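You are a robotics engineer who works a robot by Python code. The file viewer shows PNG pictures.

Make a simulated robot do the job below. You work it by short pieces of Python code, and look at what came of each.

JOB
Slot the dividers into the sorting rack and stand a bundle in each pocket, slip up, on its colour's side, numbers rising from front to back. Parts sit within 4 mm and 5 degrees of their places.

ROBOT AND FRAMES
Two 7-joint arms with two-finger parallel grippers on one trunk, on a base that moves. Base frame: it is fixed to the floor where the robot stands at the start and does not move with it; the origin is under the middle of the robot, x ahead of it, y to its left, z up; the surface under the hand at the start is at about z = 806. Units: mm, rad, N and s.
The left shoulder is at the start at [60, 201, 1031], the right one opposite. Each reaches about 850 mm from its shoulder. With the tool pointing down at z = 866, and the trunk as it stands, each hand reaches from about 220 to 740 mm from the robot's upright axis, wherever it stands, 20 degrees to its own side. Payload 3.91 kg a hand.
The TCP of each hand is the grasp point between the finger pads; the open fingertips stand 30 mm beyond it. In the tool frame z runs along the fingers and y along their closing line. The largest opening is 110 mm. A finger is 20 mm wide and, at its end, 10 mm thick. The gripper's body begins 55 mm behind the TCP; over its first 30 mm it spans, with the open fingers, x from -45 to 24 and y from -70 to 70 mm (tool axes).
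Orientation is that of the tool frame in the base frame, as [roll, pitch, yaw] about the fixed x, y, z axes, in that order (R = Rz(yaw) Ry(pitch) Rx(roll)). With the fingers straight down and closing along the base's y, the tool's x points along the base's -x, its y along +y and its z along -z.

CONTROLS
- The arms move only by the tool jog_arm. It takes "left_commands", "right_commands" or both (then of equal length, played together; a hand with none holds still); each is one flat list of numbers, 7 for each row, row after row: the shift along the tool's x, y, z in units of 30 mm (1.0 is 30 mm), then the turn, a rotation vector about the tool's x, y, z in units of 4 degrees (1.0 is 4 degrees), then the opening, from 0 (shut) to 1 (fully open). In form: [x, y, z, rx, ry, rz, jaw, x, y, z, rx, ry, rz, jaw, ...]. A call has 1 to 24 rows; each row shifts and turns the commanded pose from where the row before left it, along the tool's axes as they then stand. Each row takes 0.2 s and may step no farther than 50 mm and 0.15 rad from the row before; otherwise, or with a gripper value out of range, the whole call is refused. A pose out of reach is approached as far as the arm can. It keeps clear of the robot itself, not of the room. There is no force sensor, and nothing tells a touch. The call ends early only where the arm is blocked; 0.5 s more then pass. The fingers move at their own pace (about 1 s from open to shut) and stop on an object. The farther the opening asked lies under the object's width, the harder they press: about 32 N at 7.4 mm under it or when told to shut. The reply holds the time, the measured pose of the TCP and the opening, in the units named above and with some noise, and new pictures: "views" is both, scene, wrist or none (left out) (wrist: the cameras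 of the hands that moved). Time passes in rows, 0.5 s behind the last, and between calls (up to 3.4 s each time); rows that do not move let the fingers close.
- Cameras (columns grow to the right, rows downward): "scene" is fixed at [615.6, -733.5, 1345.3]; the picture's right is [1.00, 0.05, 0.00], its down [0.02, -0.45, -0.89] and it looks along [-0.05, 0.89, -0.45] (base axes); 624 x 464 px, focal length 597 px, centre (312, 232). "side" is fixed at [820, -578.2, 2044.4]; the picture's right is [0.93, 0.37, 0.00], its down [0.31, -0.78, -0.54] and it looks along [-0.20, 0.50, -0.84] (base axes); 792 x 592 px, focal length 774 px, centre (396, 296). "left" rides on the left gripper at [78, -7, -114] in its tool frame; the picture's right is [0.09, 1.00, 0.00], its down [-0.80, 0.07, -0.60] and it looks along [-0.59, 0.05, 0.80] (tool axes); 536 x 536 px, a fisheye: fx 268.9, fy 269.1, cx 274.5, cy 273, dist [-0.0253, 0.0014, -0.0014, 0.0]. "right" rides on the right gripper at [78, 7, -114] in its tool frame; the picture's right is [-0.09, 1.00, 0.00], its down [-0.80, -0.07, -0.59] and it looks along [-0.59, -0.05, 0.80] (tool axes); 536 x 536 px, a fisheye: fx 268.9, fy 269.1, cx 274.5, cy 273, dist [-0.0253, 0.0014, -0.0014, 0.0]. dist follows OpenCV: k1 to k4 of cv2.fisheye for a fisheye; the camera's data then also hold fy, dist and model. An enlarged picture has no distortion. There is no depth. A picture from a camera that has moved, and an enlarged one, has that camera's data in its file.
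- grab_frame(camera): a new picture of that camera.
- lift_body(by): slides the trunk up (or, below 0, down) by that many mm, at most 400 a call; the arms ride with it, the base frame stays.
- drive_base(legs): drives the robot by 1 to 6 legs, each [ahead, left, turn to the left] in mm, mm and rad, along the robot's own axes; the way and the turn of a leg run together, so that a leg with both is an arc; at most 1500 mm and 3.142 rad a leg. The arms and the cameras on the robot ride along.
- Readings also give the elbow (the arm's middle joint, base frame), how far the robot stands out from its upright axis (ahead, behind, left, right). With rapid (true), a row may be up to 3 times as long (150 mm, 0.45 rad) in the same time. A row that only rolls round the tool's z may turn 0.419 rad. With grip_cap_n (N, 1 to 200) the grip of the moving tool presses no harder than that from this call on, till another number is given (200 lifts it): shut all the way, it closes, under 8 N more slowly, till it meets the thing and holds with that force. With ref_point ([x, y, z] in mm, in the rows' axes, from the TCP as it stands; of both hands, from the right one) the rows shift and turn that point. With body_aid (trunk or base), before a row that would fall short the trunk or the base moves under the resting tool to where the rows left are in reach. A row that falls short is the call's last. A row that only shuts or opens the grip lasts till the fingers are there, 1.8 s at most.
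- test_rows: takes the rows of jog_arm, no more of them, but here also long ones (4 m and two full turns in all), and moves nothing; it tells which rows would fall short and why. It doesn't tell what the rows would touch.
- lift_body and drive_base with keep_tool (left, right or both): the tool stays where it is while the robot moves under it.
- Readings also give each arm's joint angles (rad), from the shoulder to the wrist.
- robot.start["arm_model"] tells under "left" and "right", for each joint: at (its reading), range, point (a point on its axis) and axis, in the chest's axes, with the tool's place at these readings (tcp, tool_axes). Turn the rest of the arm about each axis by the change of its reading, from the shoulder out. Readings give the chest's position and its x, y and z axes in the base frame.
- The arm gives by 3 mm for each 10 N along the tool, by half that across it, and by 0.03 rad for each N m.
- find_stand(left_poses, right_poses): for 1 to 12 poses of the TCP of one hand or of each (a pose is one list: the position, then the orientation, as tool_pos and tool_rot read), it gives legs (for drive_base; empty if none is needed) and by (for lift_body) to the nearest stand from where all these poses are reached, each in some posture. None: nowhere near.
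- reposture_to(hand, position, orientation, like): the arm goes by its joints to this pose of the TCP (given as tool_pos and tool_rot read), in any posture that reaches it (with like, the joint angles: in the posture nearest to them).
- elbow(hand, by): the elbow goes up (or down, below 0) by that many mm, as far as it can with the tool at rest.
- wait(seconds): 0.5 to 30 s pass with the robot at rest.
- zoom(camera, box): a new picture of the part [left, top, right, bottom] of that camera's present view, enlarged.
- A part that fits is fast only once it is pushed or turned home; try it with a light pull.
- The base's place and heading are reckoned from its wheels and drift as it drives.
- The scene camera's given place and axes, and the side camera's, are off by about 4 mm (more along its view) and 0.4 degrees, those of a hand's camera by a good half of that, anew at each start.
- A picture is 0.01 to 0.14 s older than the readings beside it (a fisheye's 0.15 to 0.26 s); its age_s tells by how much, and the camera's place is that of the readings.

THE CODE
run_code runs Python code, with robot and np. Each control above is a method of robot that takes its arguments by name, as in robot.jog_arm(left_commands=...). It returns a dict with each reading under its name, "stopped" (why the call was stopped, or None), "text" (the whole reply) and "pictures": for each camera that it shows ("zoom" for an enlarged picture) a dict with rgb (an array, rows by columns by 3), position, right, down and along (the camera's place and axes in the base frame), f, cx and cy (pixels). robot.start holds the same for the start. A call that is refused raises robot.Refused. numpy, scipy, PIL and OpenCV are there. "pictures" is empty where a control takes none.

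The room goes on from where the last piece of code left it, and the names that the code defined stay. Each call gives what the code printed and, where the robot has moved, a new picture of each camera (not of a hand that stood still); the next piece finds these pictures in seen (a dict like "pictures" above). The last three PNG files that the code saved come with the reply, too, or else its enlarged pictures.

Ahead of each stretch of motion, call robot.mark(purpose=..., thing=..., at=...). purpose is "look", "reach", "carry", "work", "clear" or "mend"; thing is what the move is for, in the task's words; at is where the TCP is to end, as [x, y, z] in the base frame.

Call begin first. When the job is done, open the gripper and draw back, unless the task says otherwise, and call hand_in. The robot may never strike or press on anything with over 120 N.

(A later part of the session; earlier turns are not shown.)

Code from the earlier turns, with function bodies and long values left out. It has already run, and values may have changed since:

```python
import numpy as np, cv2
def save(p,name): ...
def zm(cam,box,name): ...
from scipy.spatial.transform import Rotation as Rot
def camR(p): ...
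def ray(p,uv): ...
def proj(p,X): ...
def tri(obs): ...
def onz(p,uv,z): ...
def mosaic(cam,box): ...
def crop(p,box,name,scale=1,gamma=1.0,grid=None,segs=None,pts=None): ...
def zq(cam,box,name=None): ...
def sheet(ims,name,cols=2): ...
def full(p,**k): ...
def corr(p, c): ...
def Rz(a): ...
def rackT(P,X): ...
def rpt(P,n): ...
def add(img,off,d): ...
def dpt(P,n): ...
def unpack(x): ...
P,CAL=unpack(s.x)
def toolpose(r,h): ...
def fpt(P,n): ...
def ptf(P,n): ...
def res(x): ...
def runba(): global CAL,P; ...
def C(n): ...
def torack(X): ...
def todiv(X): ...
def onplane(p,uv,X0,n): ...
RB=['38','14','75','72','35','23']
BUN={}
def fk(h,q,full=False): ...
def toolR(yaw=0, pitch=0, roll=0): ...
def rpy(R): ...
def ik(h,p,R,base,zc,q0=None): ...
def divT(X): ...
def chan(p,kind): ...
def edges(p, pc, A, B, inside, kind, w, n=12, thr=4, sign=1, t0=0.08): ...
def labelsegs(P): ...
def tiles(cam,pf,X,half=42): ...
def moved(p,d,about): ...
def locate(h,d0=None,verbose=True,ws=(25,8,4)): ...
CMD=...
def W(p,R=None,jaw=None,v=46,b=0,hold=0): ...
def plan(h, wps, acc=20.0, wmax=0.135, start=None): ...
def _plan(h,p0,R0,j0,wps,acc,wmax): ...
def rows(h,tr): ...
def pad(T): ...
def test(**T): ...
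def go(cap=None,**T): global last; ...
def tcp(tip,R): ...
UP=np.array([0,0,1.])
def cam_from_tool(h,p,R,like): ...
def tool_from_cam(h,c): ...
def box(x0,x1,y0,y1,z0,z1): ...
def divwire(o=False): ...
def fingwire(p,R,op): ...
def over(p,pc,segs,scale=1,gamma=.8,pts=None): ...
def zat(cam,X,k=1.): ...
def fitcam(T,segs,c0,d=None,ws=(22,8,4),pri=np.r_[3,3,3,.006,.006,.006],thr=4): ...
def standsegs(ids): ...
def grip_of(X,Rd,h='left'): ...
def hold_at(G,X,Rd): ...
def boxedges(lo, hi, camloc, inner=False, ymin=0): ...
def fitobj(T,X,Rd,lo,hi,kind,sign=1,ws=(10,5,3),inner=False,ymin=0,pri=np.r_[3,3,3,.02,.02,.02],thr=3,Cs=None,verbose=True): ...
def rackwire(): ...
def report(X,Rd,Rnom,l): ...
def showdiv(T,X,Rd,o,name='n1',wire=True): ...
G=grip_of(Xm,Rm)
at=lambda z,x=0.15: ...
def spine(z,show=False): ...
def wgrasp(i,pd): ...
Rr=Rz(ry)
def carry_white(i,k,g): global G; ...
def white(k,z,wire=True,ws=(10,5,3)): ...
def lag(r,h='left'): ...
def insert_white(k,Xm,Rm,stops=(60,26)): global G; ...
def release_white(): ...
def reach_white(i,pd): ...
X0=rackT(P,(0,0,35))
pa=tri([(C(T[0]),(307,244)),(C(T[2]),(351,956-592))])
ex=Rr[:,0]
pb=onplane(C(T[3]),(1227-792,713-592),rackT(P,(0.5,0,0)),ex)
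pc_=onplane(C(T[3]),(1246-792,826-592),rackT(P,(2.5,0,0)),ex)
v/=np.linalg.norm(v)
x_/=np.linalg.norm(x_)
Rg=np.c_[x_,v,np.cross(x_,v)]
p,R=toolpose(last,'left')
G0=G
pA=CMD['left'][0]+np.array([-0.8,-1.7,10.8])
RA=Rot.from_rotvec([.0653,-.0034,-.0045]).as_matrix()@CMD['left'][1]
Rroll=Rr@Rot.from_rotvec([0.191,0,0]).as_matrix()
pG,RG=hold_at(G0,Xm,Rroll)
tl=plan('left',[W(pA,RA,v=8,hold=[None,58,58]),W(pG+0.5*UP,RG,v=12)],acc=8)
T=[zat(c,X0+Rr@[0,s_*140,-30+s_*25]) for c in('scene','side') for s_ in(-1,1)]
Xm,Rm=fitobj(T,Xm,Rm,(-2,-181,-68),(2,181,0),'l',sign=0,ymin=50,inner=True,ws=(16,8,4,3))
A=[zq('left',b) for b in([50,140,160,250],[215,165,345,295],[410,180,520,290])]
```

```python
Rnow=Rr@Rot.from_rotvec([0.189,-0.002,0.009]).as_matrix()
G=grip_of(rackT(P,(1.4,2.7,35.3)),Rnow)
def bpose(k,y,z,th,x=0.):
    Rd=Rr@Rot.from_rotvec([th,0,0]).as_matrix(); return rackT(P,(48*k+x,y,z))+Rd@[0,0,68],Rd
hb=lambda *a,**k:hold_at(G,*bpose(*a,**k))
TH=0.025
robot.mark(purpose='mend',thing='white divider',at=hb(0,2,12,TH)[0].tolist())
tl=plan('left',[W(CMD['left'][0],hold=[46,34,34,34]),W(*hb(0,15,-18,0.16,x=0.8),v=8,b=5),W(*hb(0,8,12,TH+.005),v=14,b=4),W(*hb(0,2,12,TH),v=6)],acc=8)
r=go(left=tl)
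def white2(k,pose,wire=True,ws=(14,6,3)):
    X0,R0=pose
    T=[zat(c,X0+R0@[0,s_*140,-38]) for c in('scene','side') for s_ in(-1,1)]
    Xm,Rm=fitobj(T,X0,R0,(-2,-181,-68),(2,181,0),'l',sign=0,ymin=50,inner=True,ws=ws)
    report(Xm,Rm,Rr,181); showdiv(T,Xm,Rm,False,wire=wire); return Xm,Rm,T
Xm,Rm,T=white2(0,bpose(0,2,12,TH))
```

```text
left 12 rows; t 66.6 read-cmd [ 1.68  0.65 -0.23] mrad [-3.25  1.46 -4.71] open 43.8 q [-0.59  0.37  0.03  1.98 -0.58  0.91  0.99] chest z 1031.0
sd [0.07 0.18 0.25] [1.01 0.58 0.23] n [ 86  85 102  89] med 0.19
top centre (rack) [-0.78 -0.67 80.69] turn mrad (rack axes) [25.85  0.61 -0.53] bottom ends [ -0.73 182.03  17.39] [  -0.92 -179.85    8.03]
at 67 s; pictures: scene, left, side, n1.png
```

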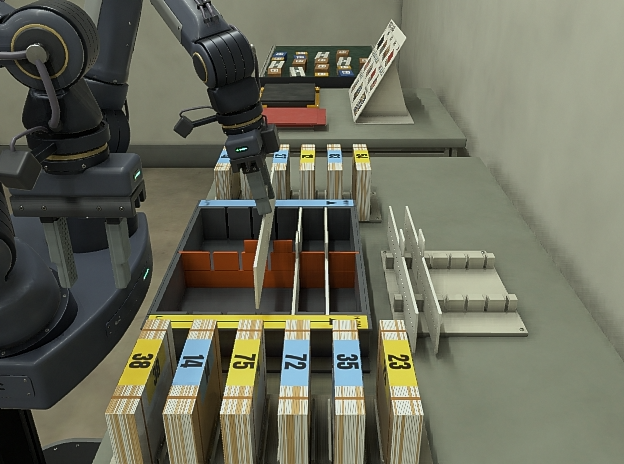

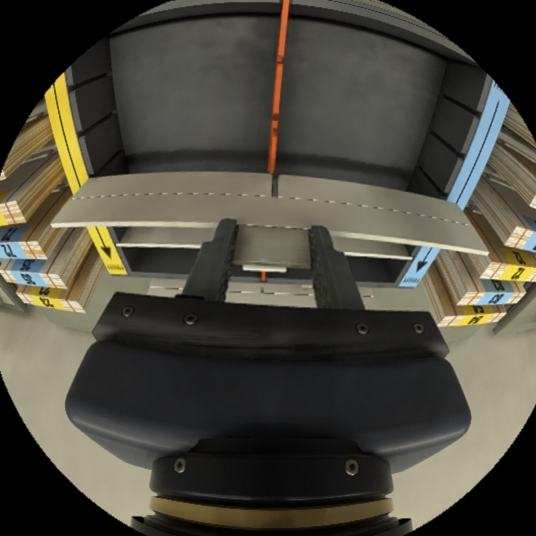

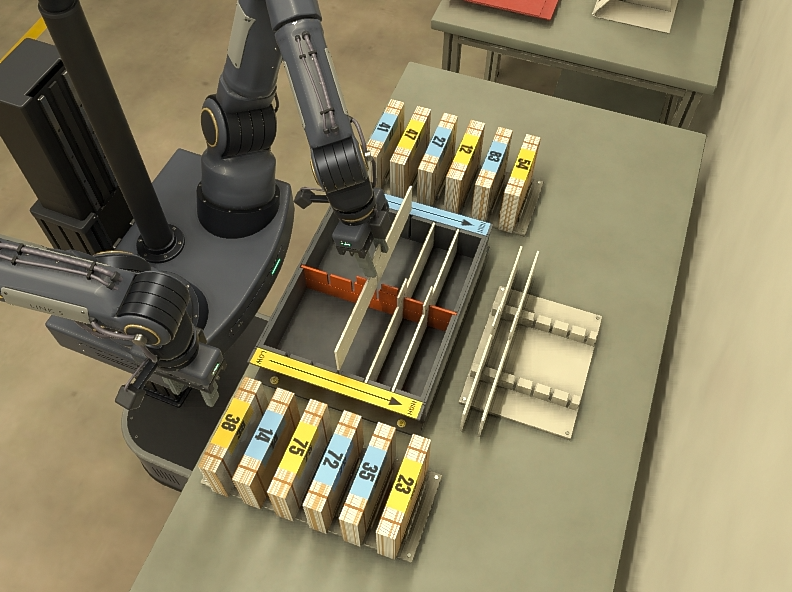

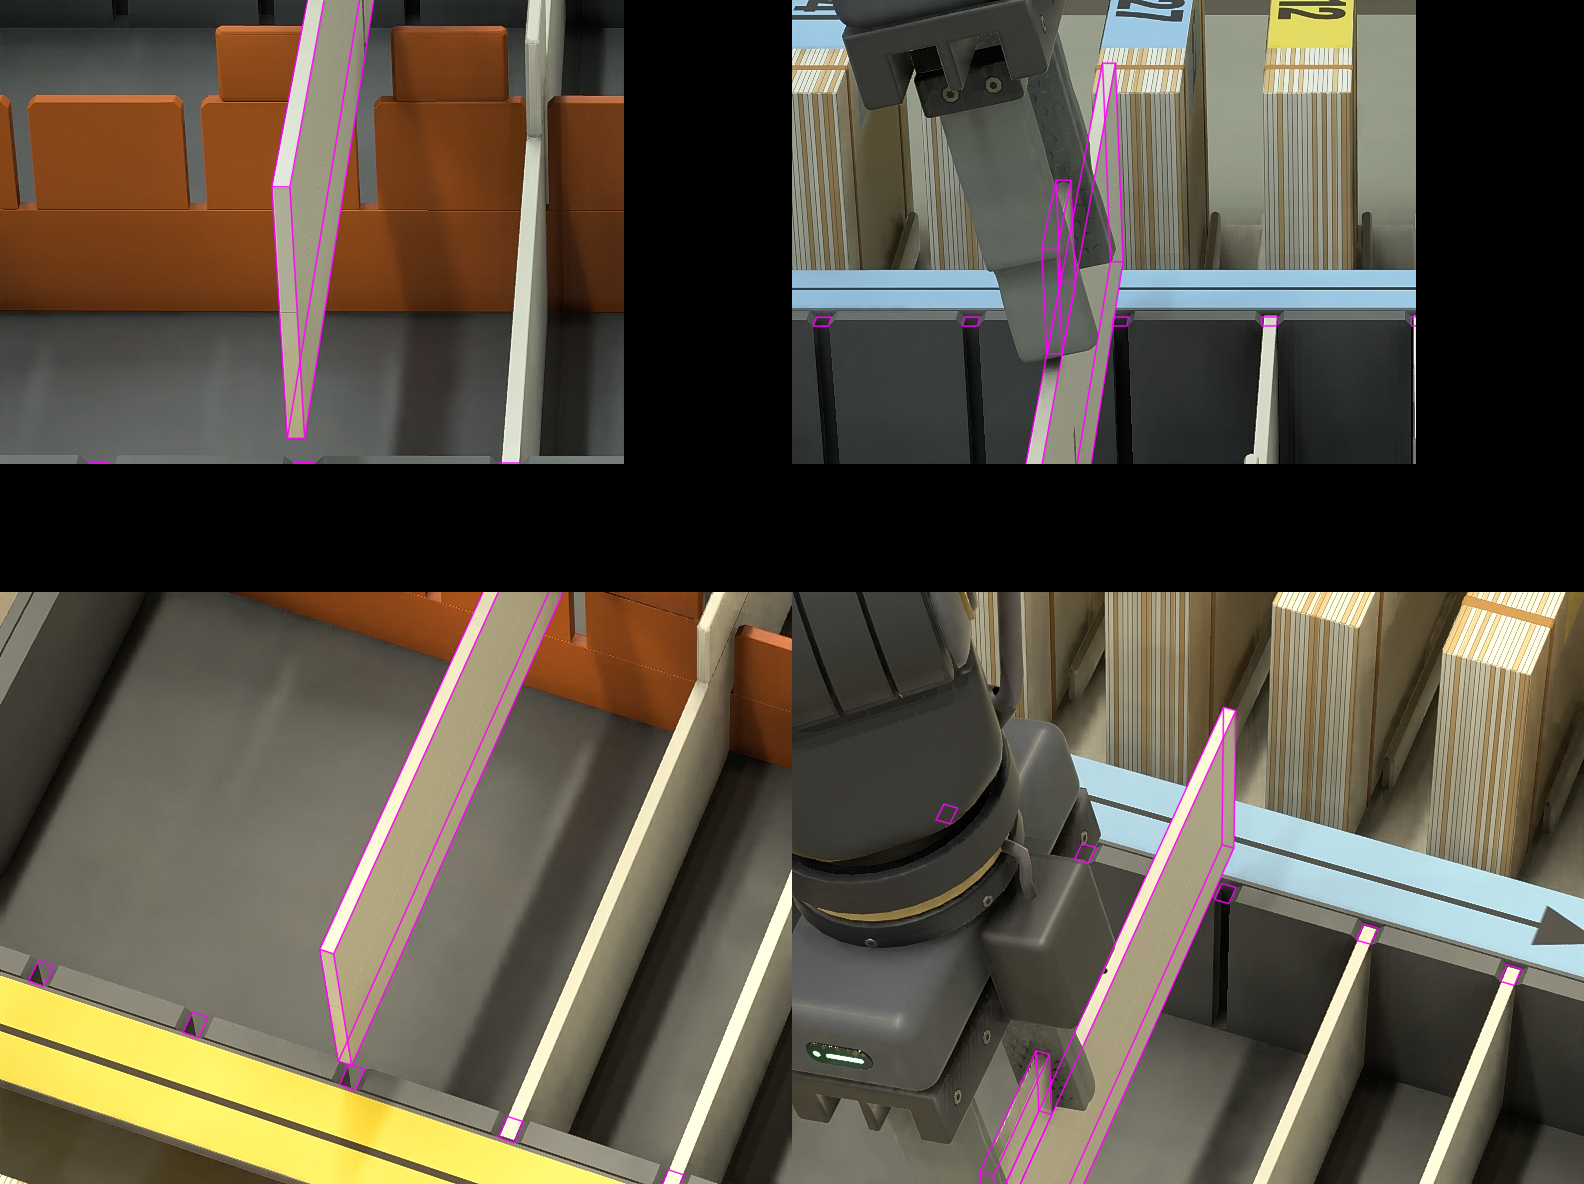

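```python
def dev(r,h='left'):
    p,R=toolpose(r,h); return np.r_[p-CMD[h][0],1e3*Rot.from_matrix(R@CMD[h][1].T).as_rotvec()]
def insert2(k,Xm,Rm,purpose='carry'):
    global G
    G=grip_of(Xm,Rm); b0=dev(last)
    robot.mark(purpose=purpose,thing='white divider',at=hb(k,0,-69,0)[0].tolist())
    stages=[[(1.8,1.5,TH,4),(-1.4,-2.0,TH,2.5),(-1.4,-10,.012,3)],[(-0.2,-24,0,8),(-0.2,-41,0,5)],[(-0.2,-63,0,10),(-0.2,-71.5,0,5)]]
    for n,sg in enumerate(stages):
        r=go(left=plan('left',[W(*hb(k,y,z,th,x=0.1),v=v) for y,z,th,v in sg],acc=6)); e=dev(r)-b0; print('  dev',e)
        if r['stopped'] or (n<2 and (e[2]>3.2 or abs(e[3])>9)): print('CAUGHT',n); return False
    return True
ok=insert2(0,Xm,Rm)
if ok: Xm,Rm,T=white(0,-1,wire=False)
```

```text
left 9 rows; t 68.8 read-cmd [ 1.69  0.71 -1.93] mrad [-4.05  2.22 -4.6 ] open 43.8 q [-0.58  0.41  0.01  2.02 -0.6   0.82  1.01] chest z 1031.0
  dev [ 0.    0.06 -1.7  -0.8   0.76  0.11]
left 7 rows; t 70.7 read-cmd [ 1.66  1.9  -0.12] mrad [ 1.06  5.44 -5.18] open 43.8 q [-0.56  0.47 -0.02  2.06 -0.65  0.71  1.05] chest z 1031.0
  dev [-0.02  1.25  0.1   4.31  3.98 -0.47]
left 6 rows; t 72.3 read-cmd [2.76 0.5  3.68] mrad [-1.07  5.4  -5.66] open 43.8 q [-0.57  0.53 -0.05  2.09 -0.7   0.62  1.1 ] chest z 1031.5
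  dev [ 1.08 -0.15  3.9   2.18  3.94 -0.96]
sd [0.17 0.7  0.66] [1.65 0.78 0.4 ] n [63 53 72 78] med 0.09
top centre (rack) [ 0.12 -1.98 -1.19] turn mrad (rack axes) [-9.85  2.33  2.67] bottom ends [ -0.52 178.34 -70.97] [   0.44 -183.64  -67.41]
at 72 s; pictures: scene, left, side, n1.png
```

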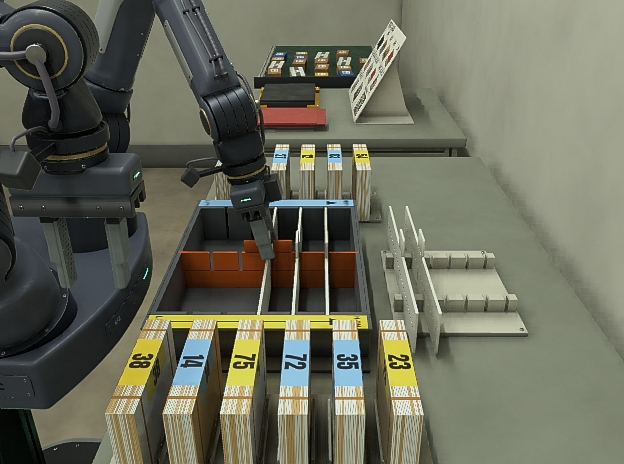

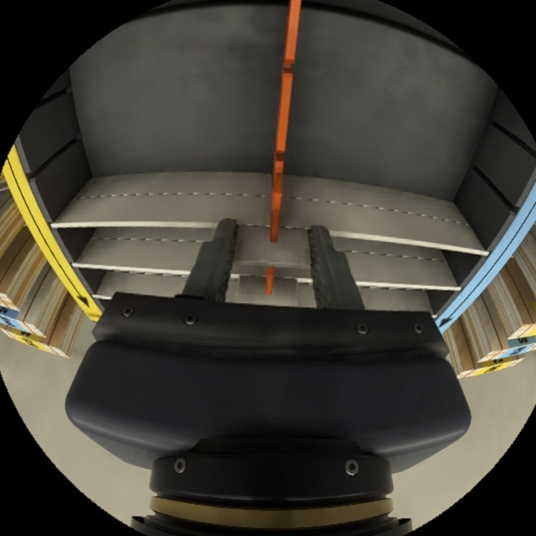

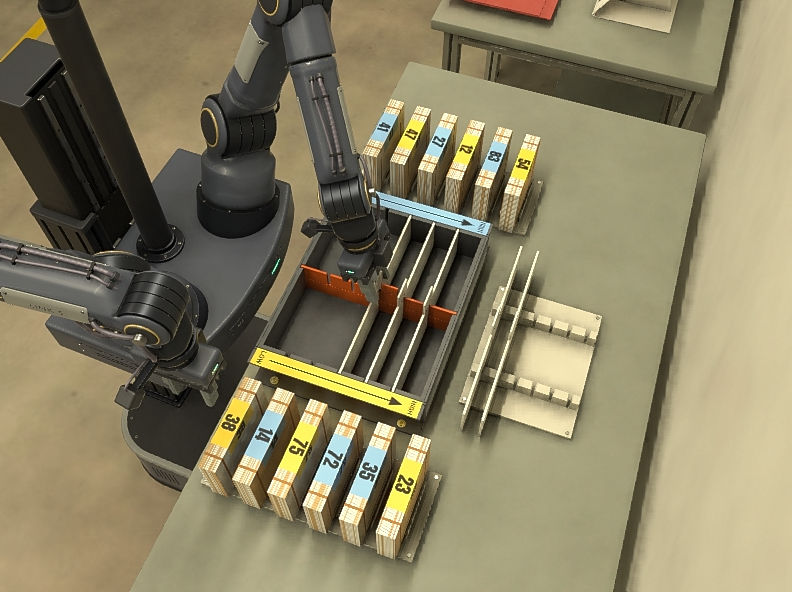

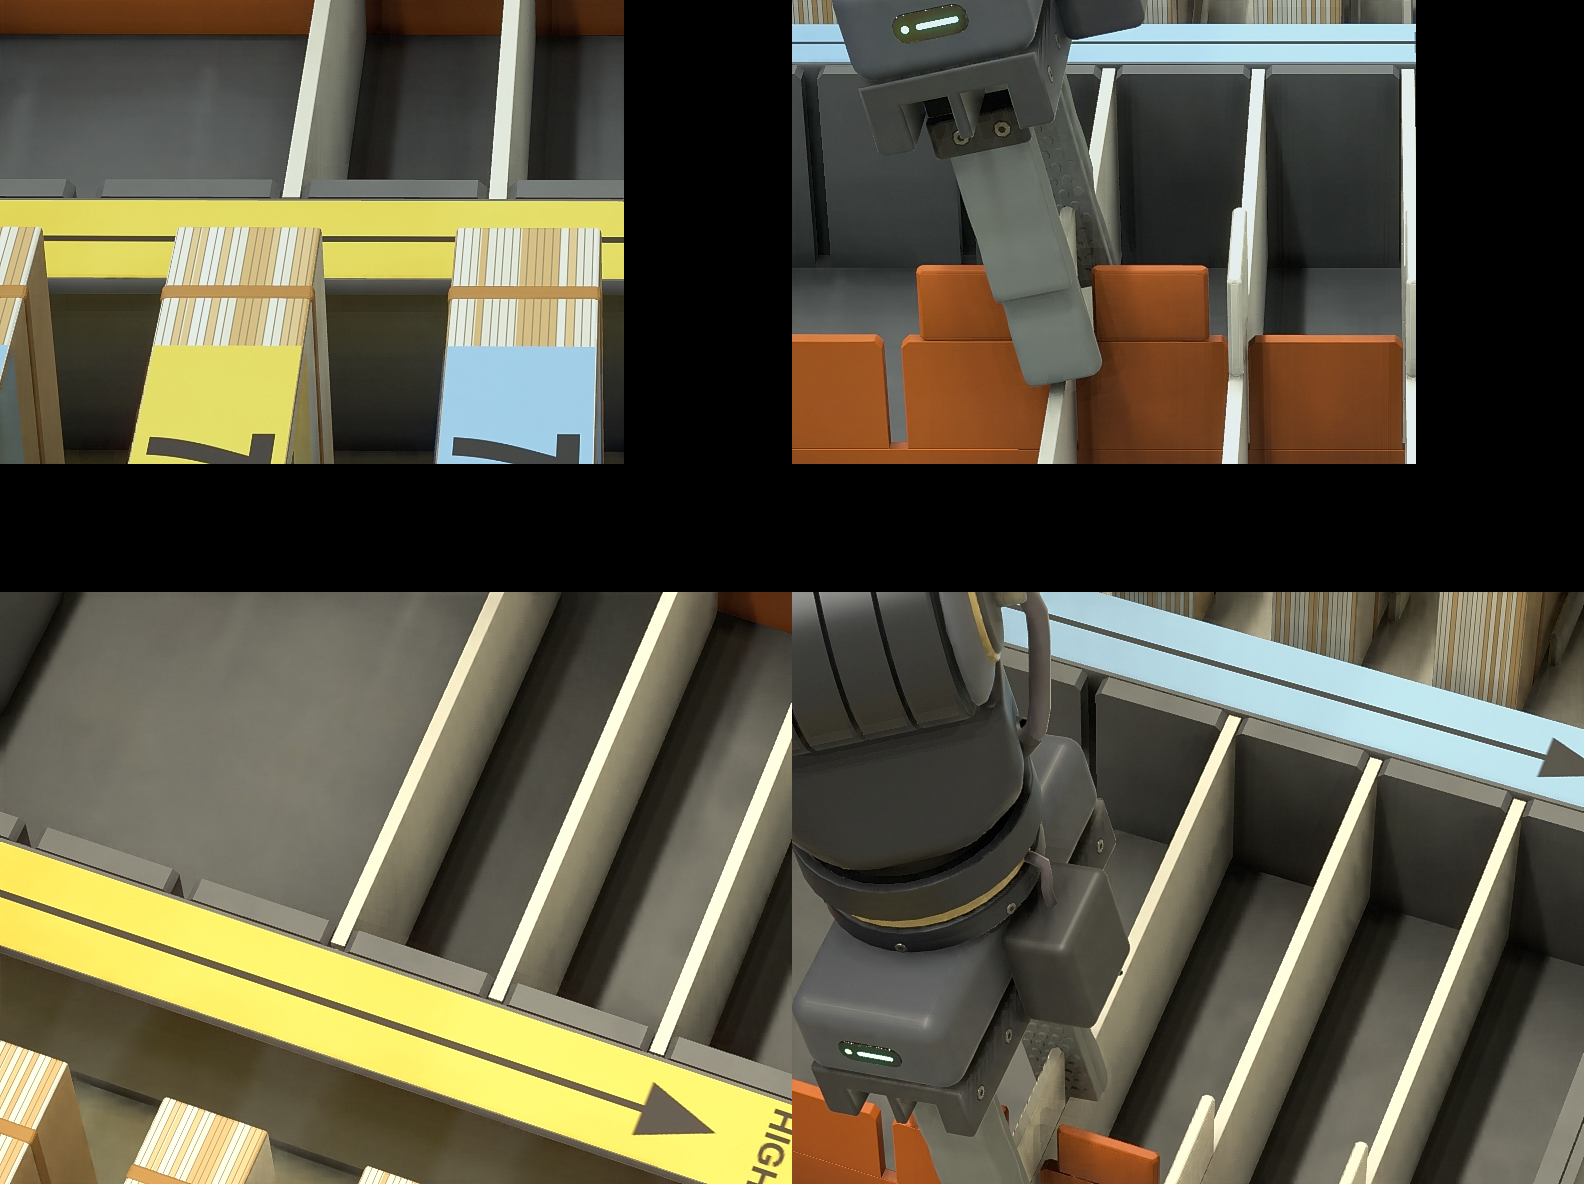

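```python
def carry_white(i,k,g):
    global G
    G=grip_of(divT(((i-2.5)*32,0,0)),Rz(P['dyaw']))
    pH,RH=hb(k,2,12,TH)
    wp=[W(g,hold=[46,34,34,34]),W(g+32*UP,v=22),W(g+122*UP,b=30),W(pH+42*UP,RH,b=22),W(pH,v=20)]
    tl=plan('left',wp); test(left=tl)
    robot.mark(purpose='carry',thing='white divider',at=hb(k,0,-69,0)[0].tolist())
    return go(left=tl)
g,R=wgrasp(1,6); print(ik('left',g+122*UP,R,(110,70,0),1031))
release_white(); g=reach_white(1,6)
r=carry_white(1,-1,g)
Xm,Rm,T=white2(-1,bpose(-1,2,12,TH))
```

```text
(array([-0.34,  1.02,  0.03,  0.66, -0.4 ,  1.49,  0.41]), np.float64(0.0036607306231352774))
left 3 rows; t 73.3 read-cmd [ 1.96 -0.1  -0.02] mrad [-1.07  5.4  -5.66] open 56.4 q [-0.57  0.53 -0.06  2.09 -0.7   0.62  1.11] chest z 1030.9
12 rows: every row is in reach
left 12 rows; t 76.1 read-cmd [ 1.85 -0.2  -0.91] mrad [-0.61  0.7   1.03] open 57.4 q [-0.27  1.08  0.02  0.92 -0.42  1.17  0.47] chest z 1031.5
18 rows: every row is in reach
left 18 rows; t 80.8 read-cmd [ 1.35  2.97 -0.68] mrad [-2.49 -1.4   4.76] open 43.5 q [-0.57  0.33  0.09  2.04 -0.47  0.99  0.98] chest z 1032.3
sd [0.06 0.15 0.17] [0.64 0.58 0.2 ] n [ 87  83 101  71] med 0.15
top centre (rack) [-47.59   1.71  80.28] turn mrad (rack axes) [21.8   0.17  0.4 ] bottom ends [-47.68 184.15  16.24] [ -47.53 -177.76    8.35]
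at 81 s; pictures: scene, left, side, n1.png
```

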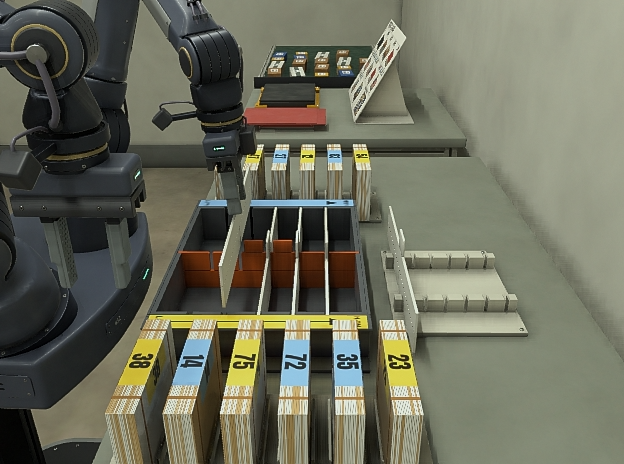

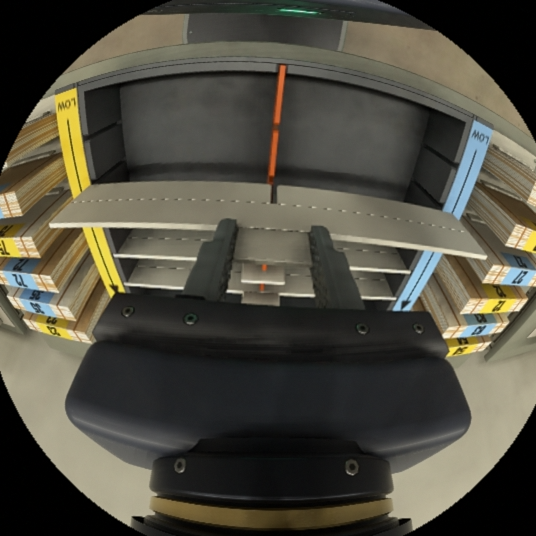

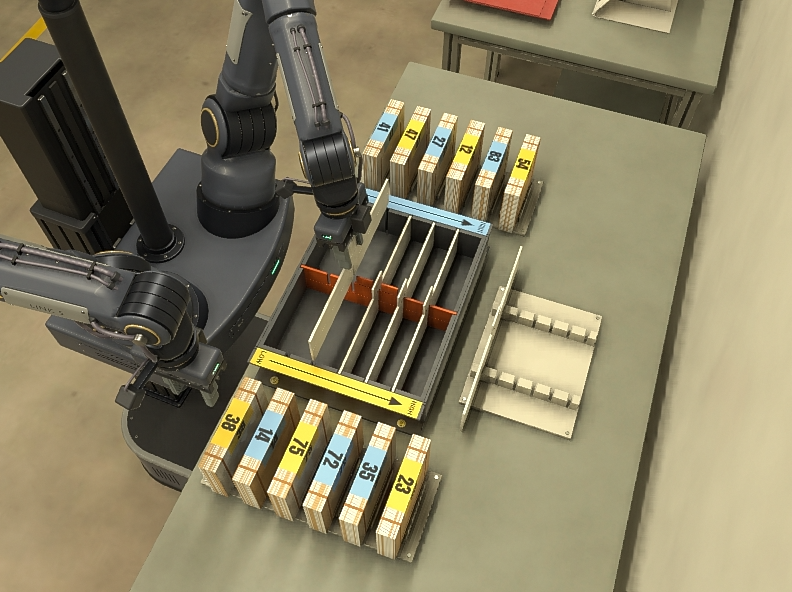

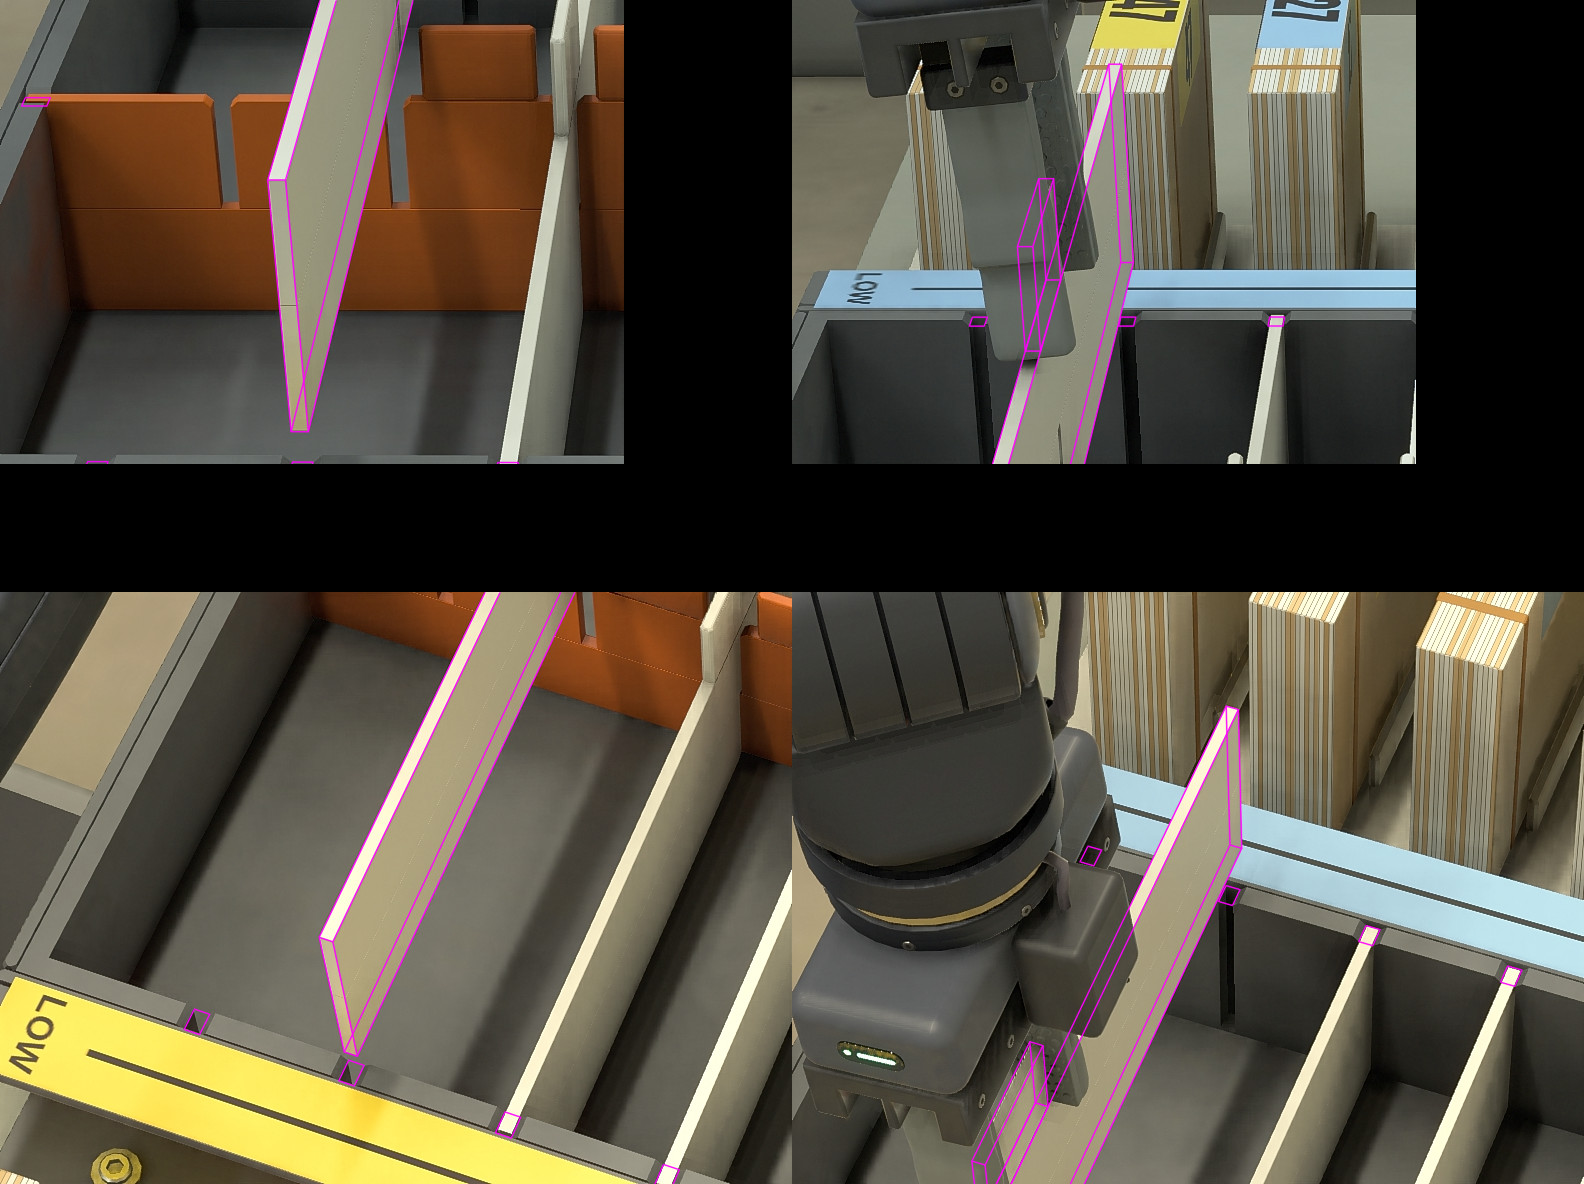

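```python
ok=insert2(-1,Xm,Rm)
if ok: Xm,Rm,T=white(-1,-1,wire=False)
```

```text
left 8 rows; t 82.8 read-cmd [1.64 2.38 0.28] mrad [5.28 0.04 2.95] open 43.5 q [-0.58  0.38  0.08  2.07 -0.5   0.91  1.01] chest z 1032.3
  dev [ 0.3  -0.59  0.96  7.77  1.44 -1.81]
left 7 rows; t 84.6 read-cmd [ 1.72  2.07 -0.25] mrad [-2.64  0.81  1.86] open 43.5 q [-0.56  0.43  0.05  2.12 -0.54  0.79  1.04] chest z 1032.3
  dev [ 0.38 -0.9   0.44 -0.15  2.21 -2.9 ]
left 6 rows; t 86.0 read-cmd [2.22 2.47 2.75] mrad [-2.64  0.81  1.86] open 43.5 q [-0.56  0.5   0.02  2.15 -0.59  0.69  1.08] chest z 1032.5
  dev [ 0.88 -0.5   3.44 -0.15  2.21 -2.9 ]
sd [0.15 0.39 0.49] [1.29 0.88 0.37] n [40 41 74 69] med 0.17
top centre (rack) [-48.57  -0.96  -2.47] turn mrad (rack axes) [-10.72   0.77   2.78] bottom ends [-49.12 179.3  -72.41] [ -48.11 -182.68  -68.53]
at 86 s; pictures: scene, left, side, n1.png
```

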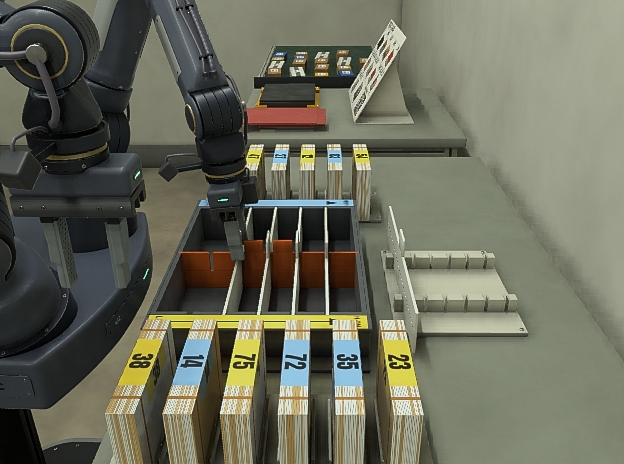

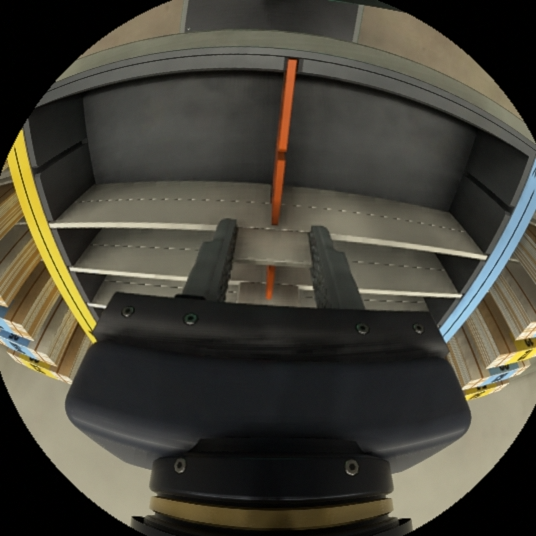

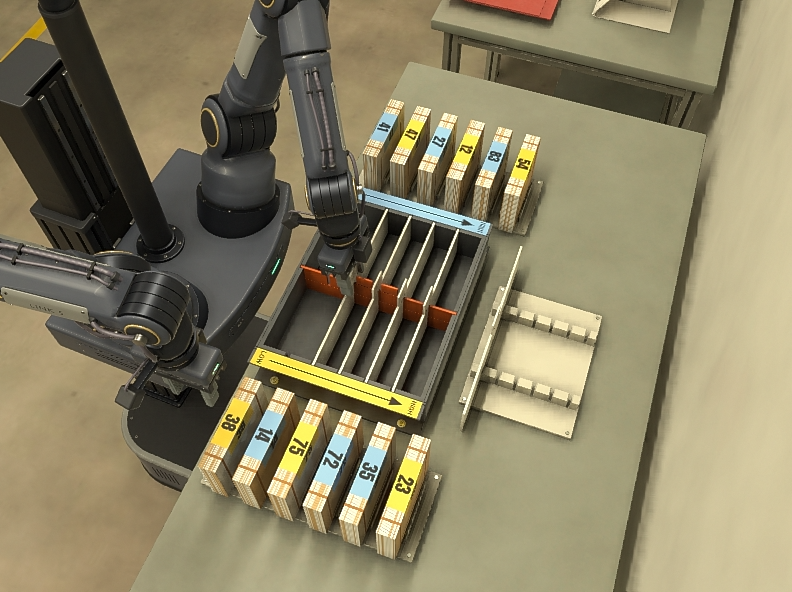

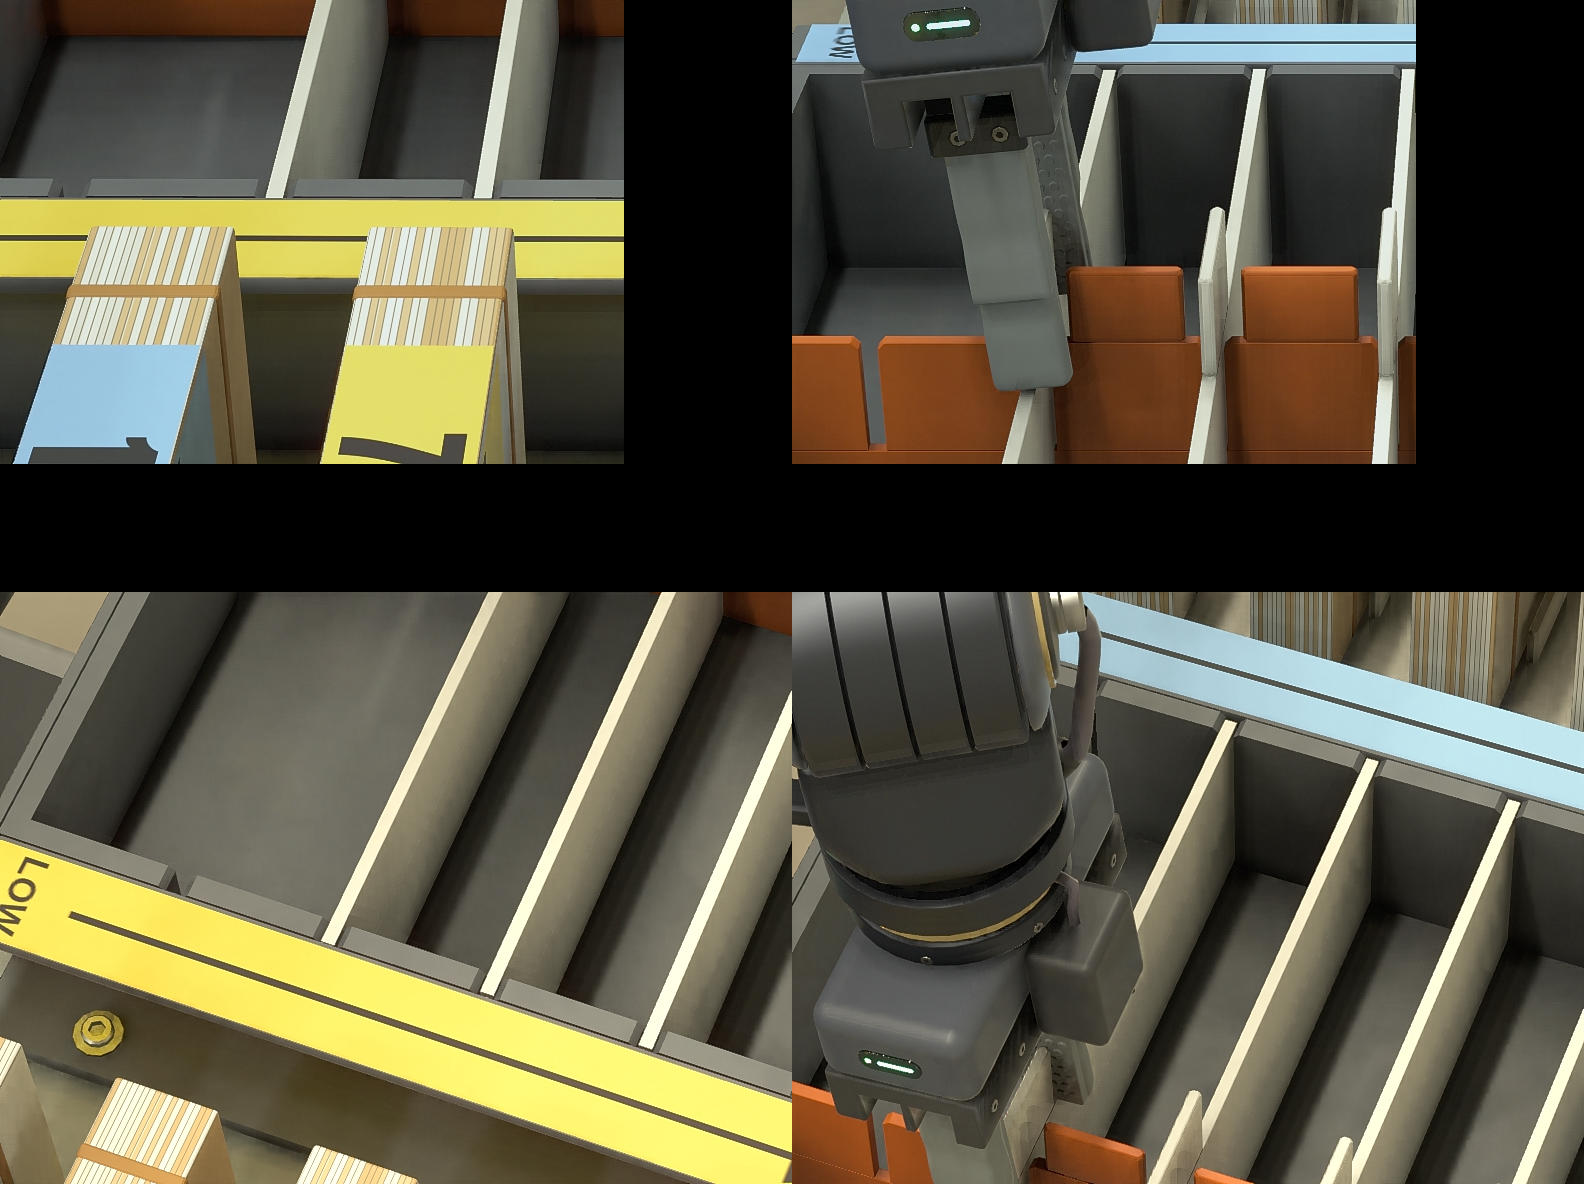

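```python
release_white(); g=reach_white(0,0)
r=carry_white(0,-2,g)
Xm,Rm,T=white2(-2,bpose(-2,2,12,TH))
```

```text
left 3 rows; t 87.0 read-cmd [ 3.42  1.27 -0.75] mrad [-2.7   2.81  1.86] open 56.4 q [-0.56  0.5   0.02  2.15 -0.59  0.69  1.09] chest z 1032.2
12 rows: every row is in reach
left 12 rows; t 90.0 read-cmd [ 2.11  1.2  -0.78] mrad [ 0.69 -2.98 -0.91] open 57.7 q [-0.25  1.05  0.07  0.97 -0.42  1.25  0.48] chest z 1030.1
19 rows: every row is in reach
left 19 rows; t 94.4 read-cmd [ 1.19  2.46 -0.66] mrad [-4.41 -0.14 -2.6 ] open 43.5 q [-0.58  0.28  0.14  2.1  -0.37  1.04  0.98] chest z 1029.6
sd [0.08 0.16 0.18] [0.76 0.62 0.29] n [ 87  93 101  82] med 0.2
top centre (rack) [-97.16   1.93  80.67] turn mrad (rack axes) [21.88  0.19 -1.51] bottom ends [-96.9  184.37  16.65] [ -97.45 -177.54    8.73]
at 94 s; pictures: scene, left, side, n1.png
```

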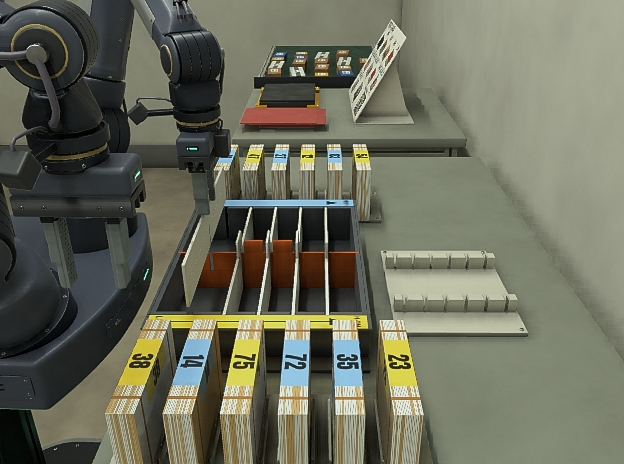

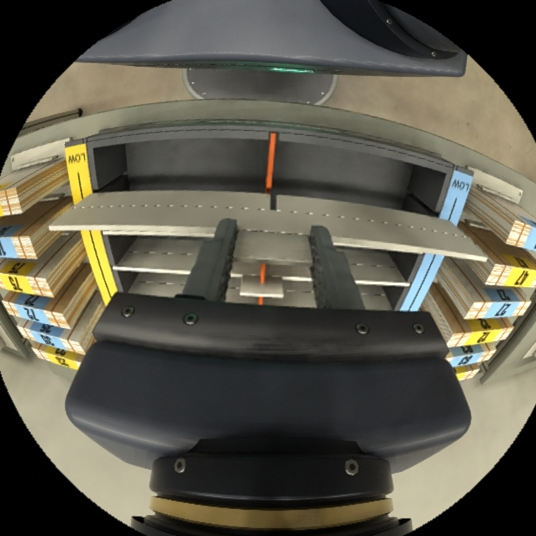

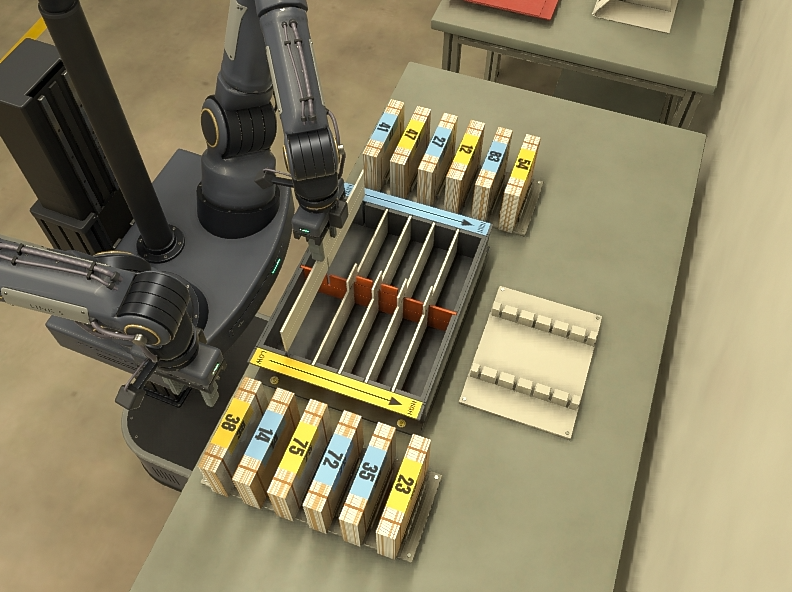

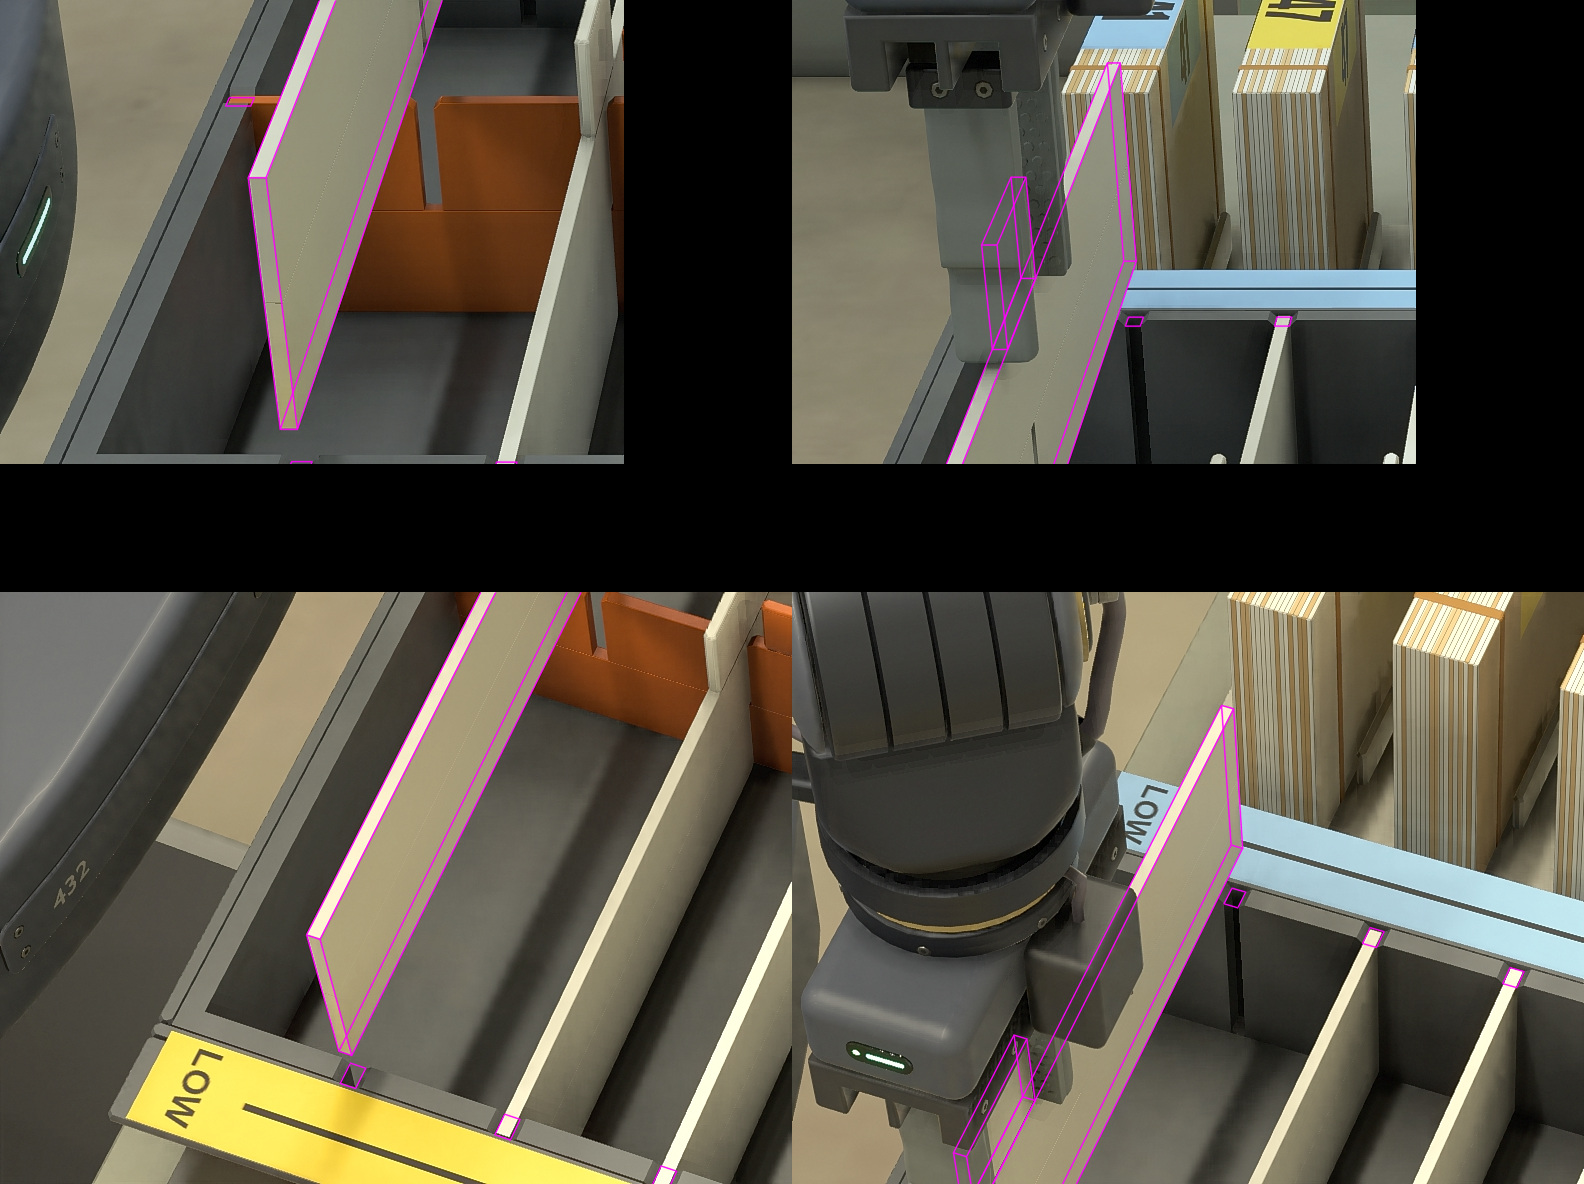

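```python
ok=insert2(-2,Xm,Rm)
if ok: Xm,Rm,T=white(-2,-1,wire=False)
pfR=robot.grab_frame(camera='right')['pictures']['right']; pfR['cam']='right'
A=[zq('right',b) for b in([200,105,290,195],[200,190,290,280],[110,115,210,215],[110,200,210,300],[25,150,125,250],[225,245,305,325])]
def bwire(X,Rd=None):
    Rd=Rr if Rd is None else Rd
    return [(X+Rd@a,X+Rd@b) for a,b in box(-14.7,14.7,-80.8,80.8,-113,0)]
w=[s_ for n in RB for s_ in bwire(rackT(P,BUN[n]))]+[(a,b) for a,b,*_ in labelsegs(P)]
sheet([over(p,C(p),w) for p in A],'m1',3)
print(toolpose(last,'right'),CMD['right'])
```

```text
left 9 rows; t 96.4 read-cmd [ 0.41  2.74 -0.2 ] mrad [ 3.33  4.3  -2.12] open 43.5 q [-0.57  0.34  0.13  2.12 -0.39  0.97  1.  ] chest z 1029.6
  dev [-0.78  0.28  0.45  7.74  4.44  0.48]
left 7 rows; t 98.1 read-cmd [0.69 2.84 1.87] mrad [-3.72  0.05 -3.12] open 43.5 q [-0.56  0.39  0.1   2.18 -0.43  0.84  1.02] chest z 1029.7
  dev [-0.51  0.39  2.53  0.69  0.2  -0.51]
left 6 rows; t 99.5 read-cmd [0.89 2.74 2.77] mrad [-3.65 -1.95 -3.12] open 43.5 q [-0.56  0.47  0.07  2.21 -0.48  0.73  1.07] chest z 1029.8
  dev [-0.31  0.29  3.43  0.75 -1.8  -0.52]
sd [0.11 0.29 0.27] [0.87 0.81 0.33] n [54 70 77 64] med 0.14
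top centre (rack) [-95.96  -1.25  -0.55] turn mrad (rack axes) [-0.59  0.94  0.43] bottom ends [-96.1  179.71 -68.66] [ -95.95 -182.29  -68.44]
(array([ 373.6, -235. , 1061.8]), array([[ 0.03, -1.  , -0.01],
       [-1.  , -0.03, -0.  ],
       [ 0.  ,  0.01, -1.  ]])) [array([ 375.1, -234.8, 1062. ]), array([[ 0.03, -1.  , -0.01],
       [-1.  , -0.03, -0.  ],
       [ 0.  ,  0.01, -1.  ]])]
at 100 s; pictures: scene, left, side, n1.png, m1.png
```

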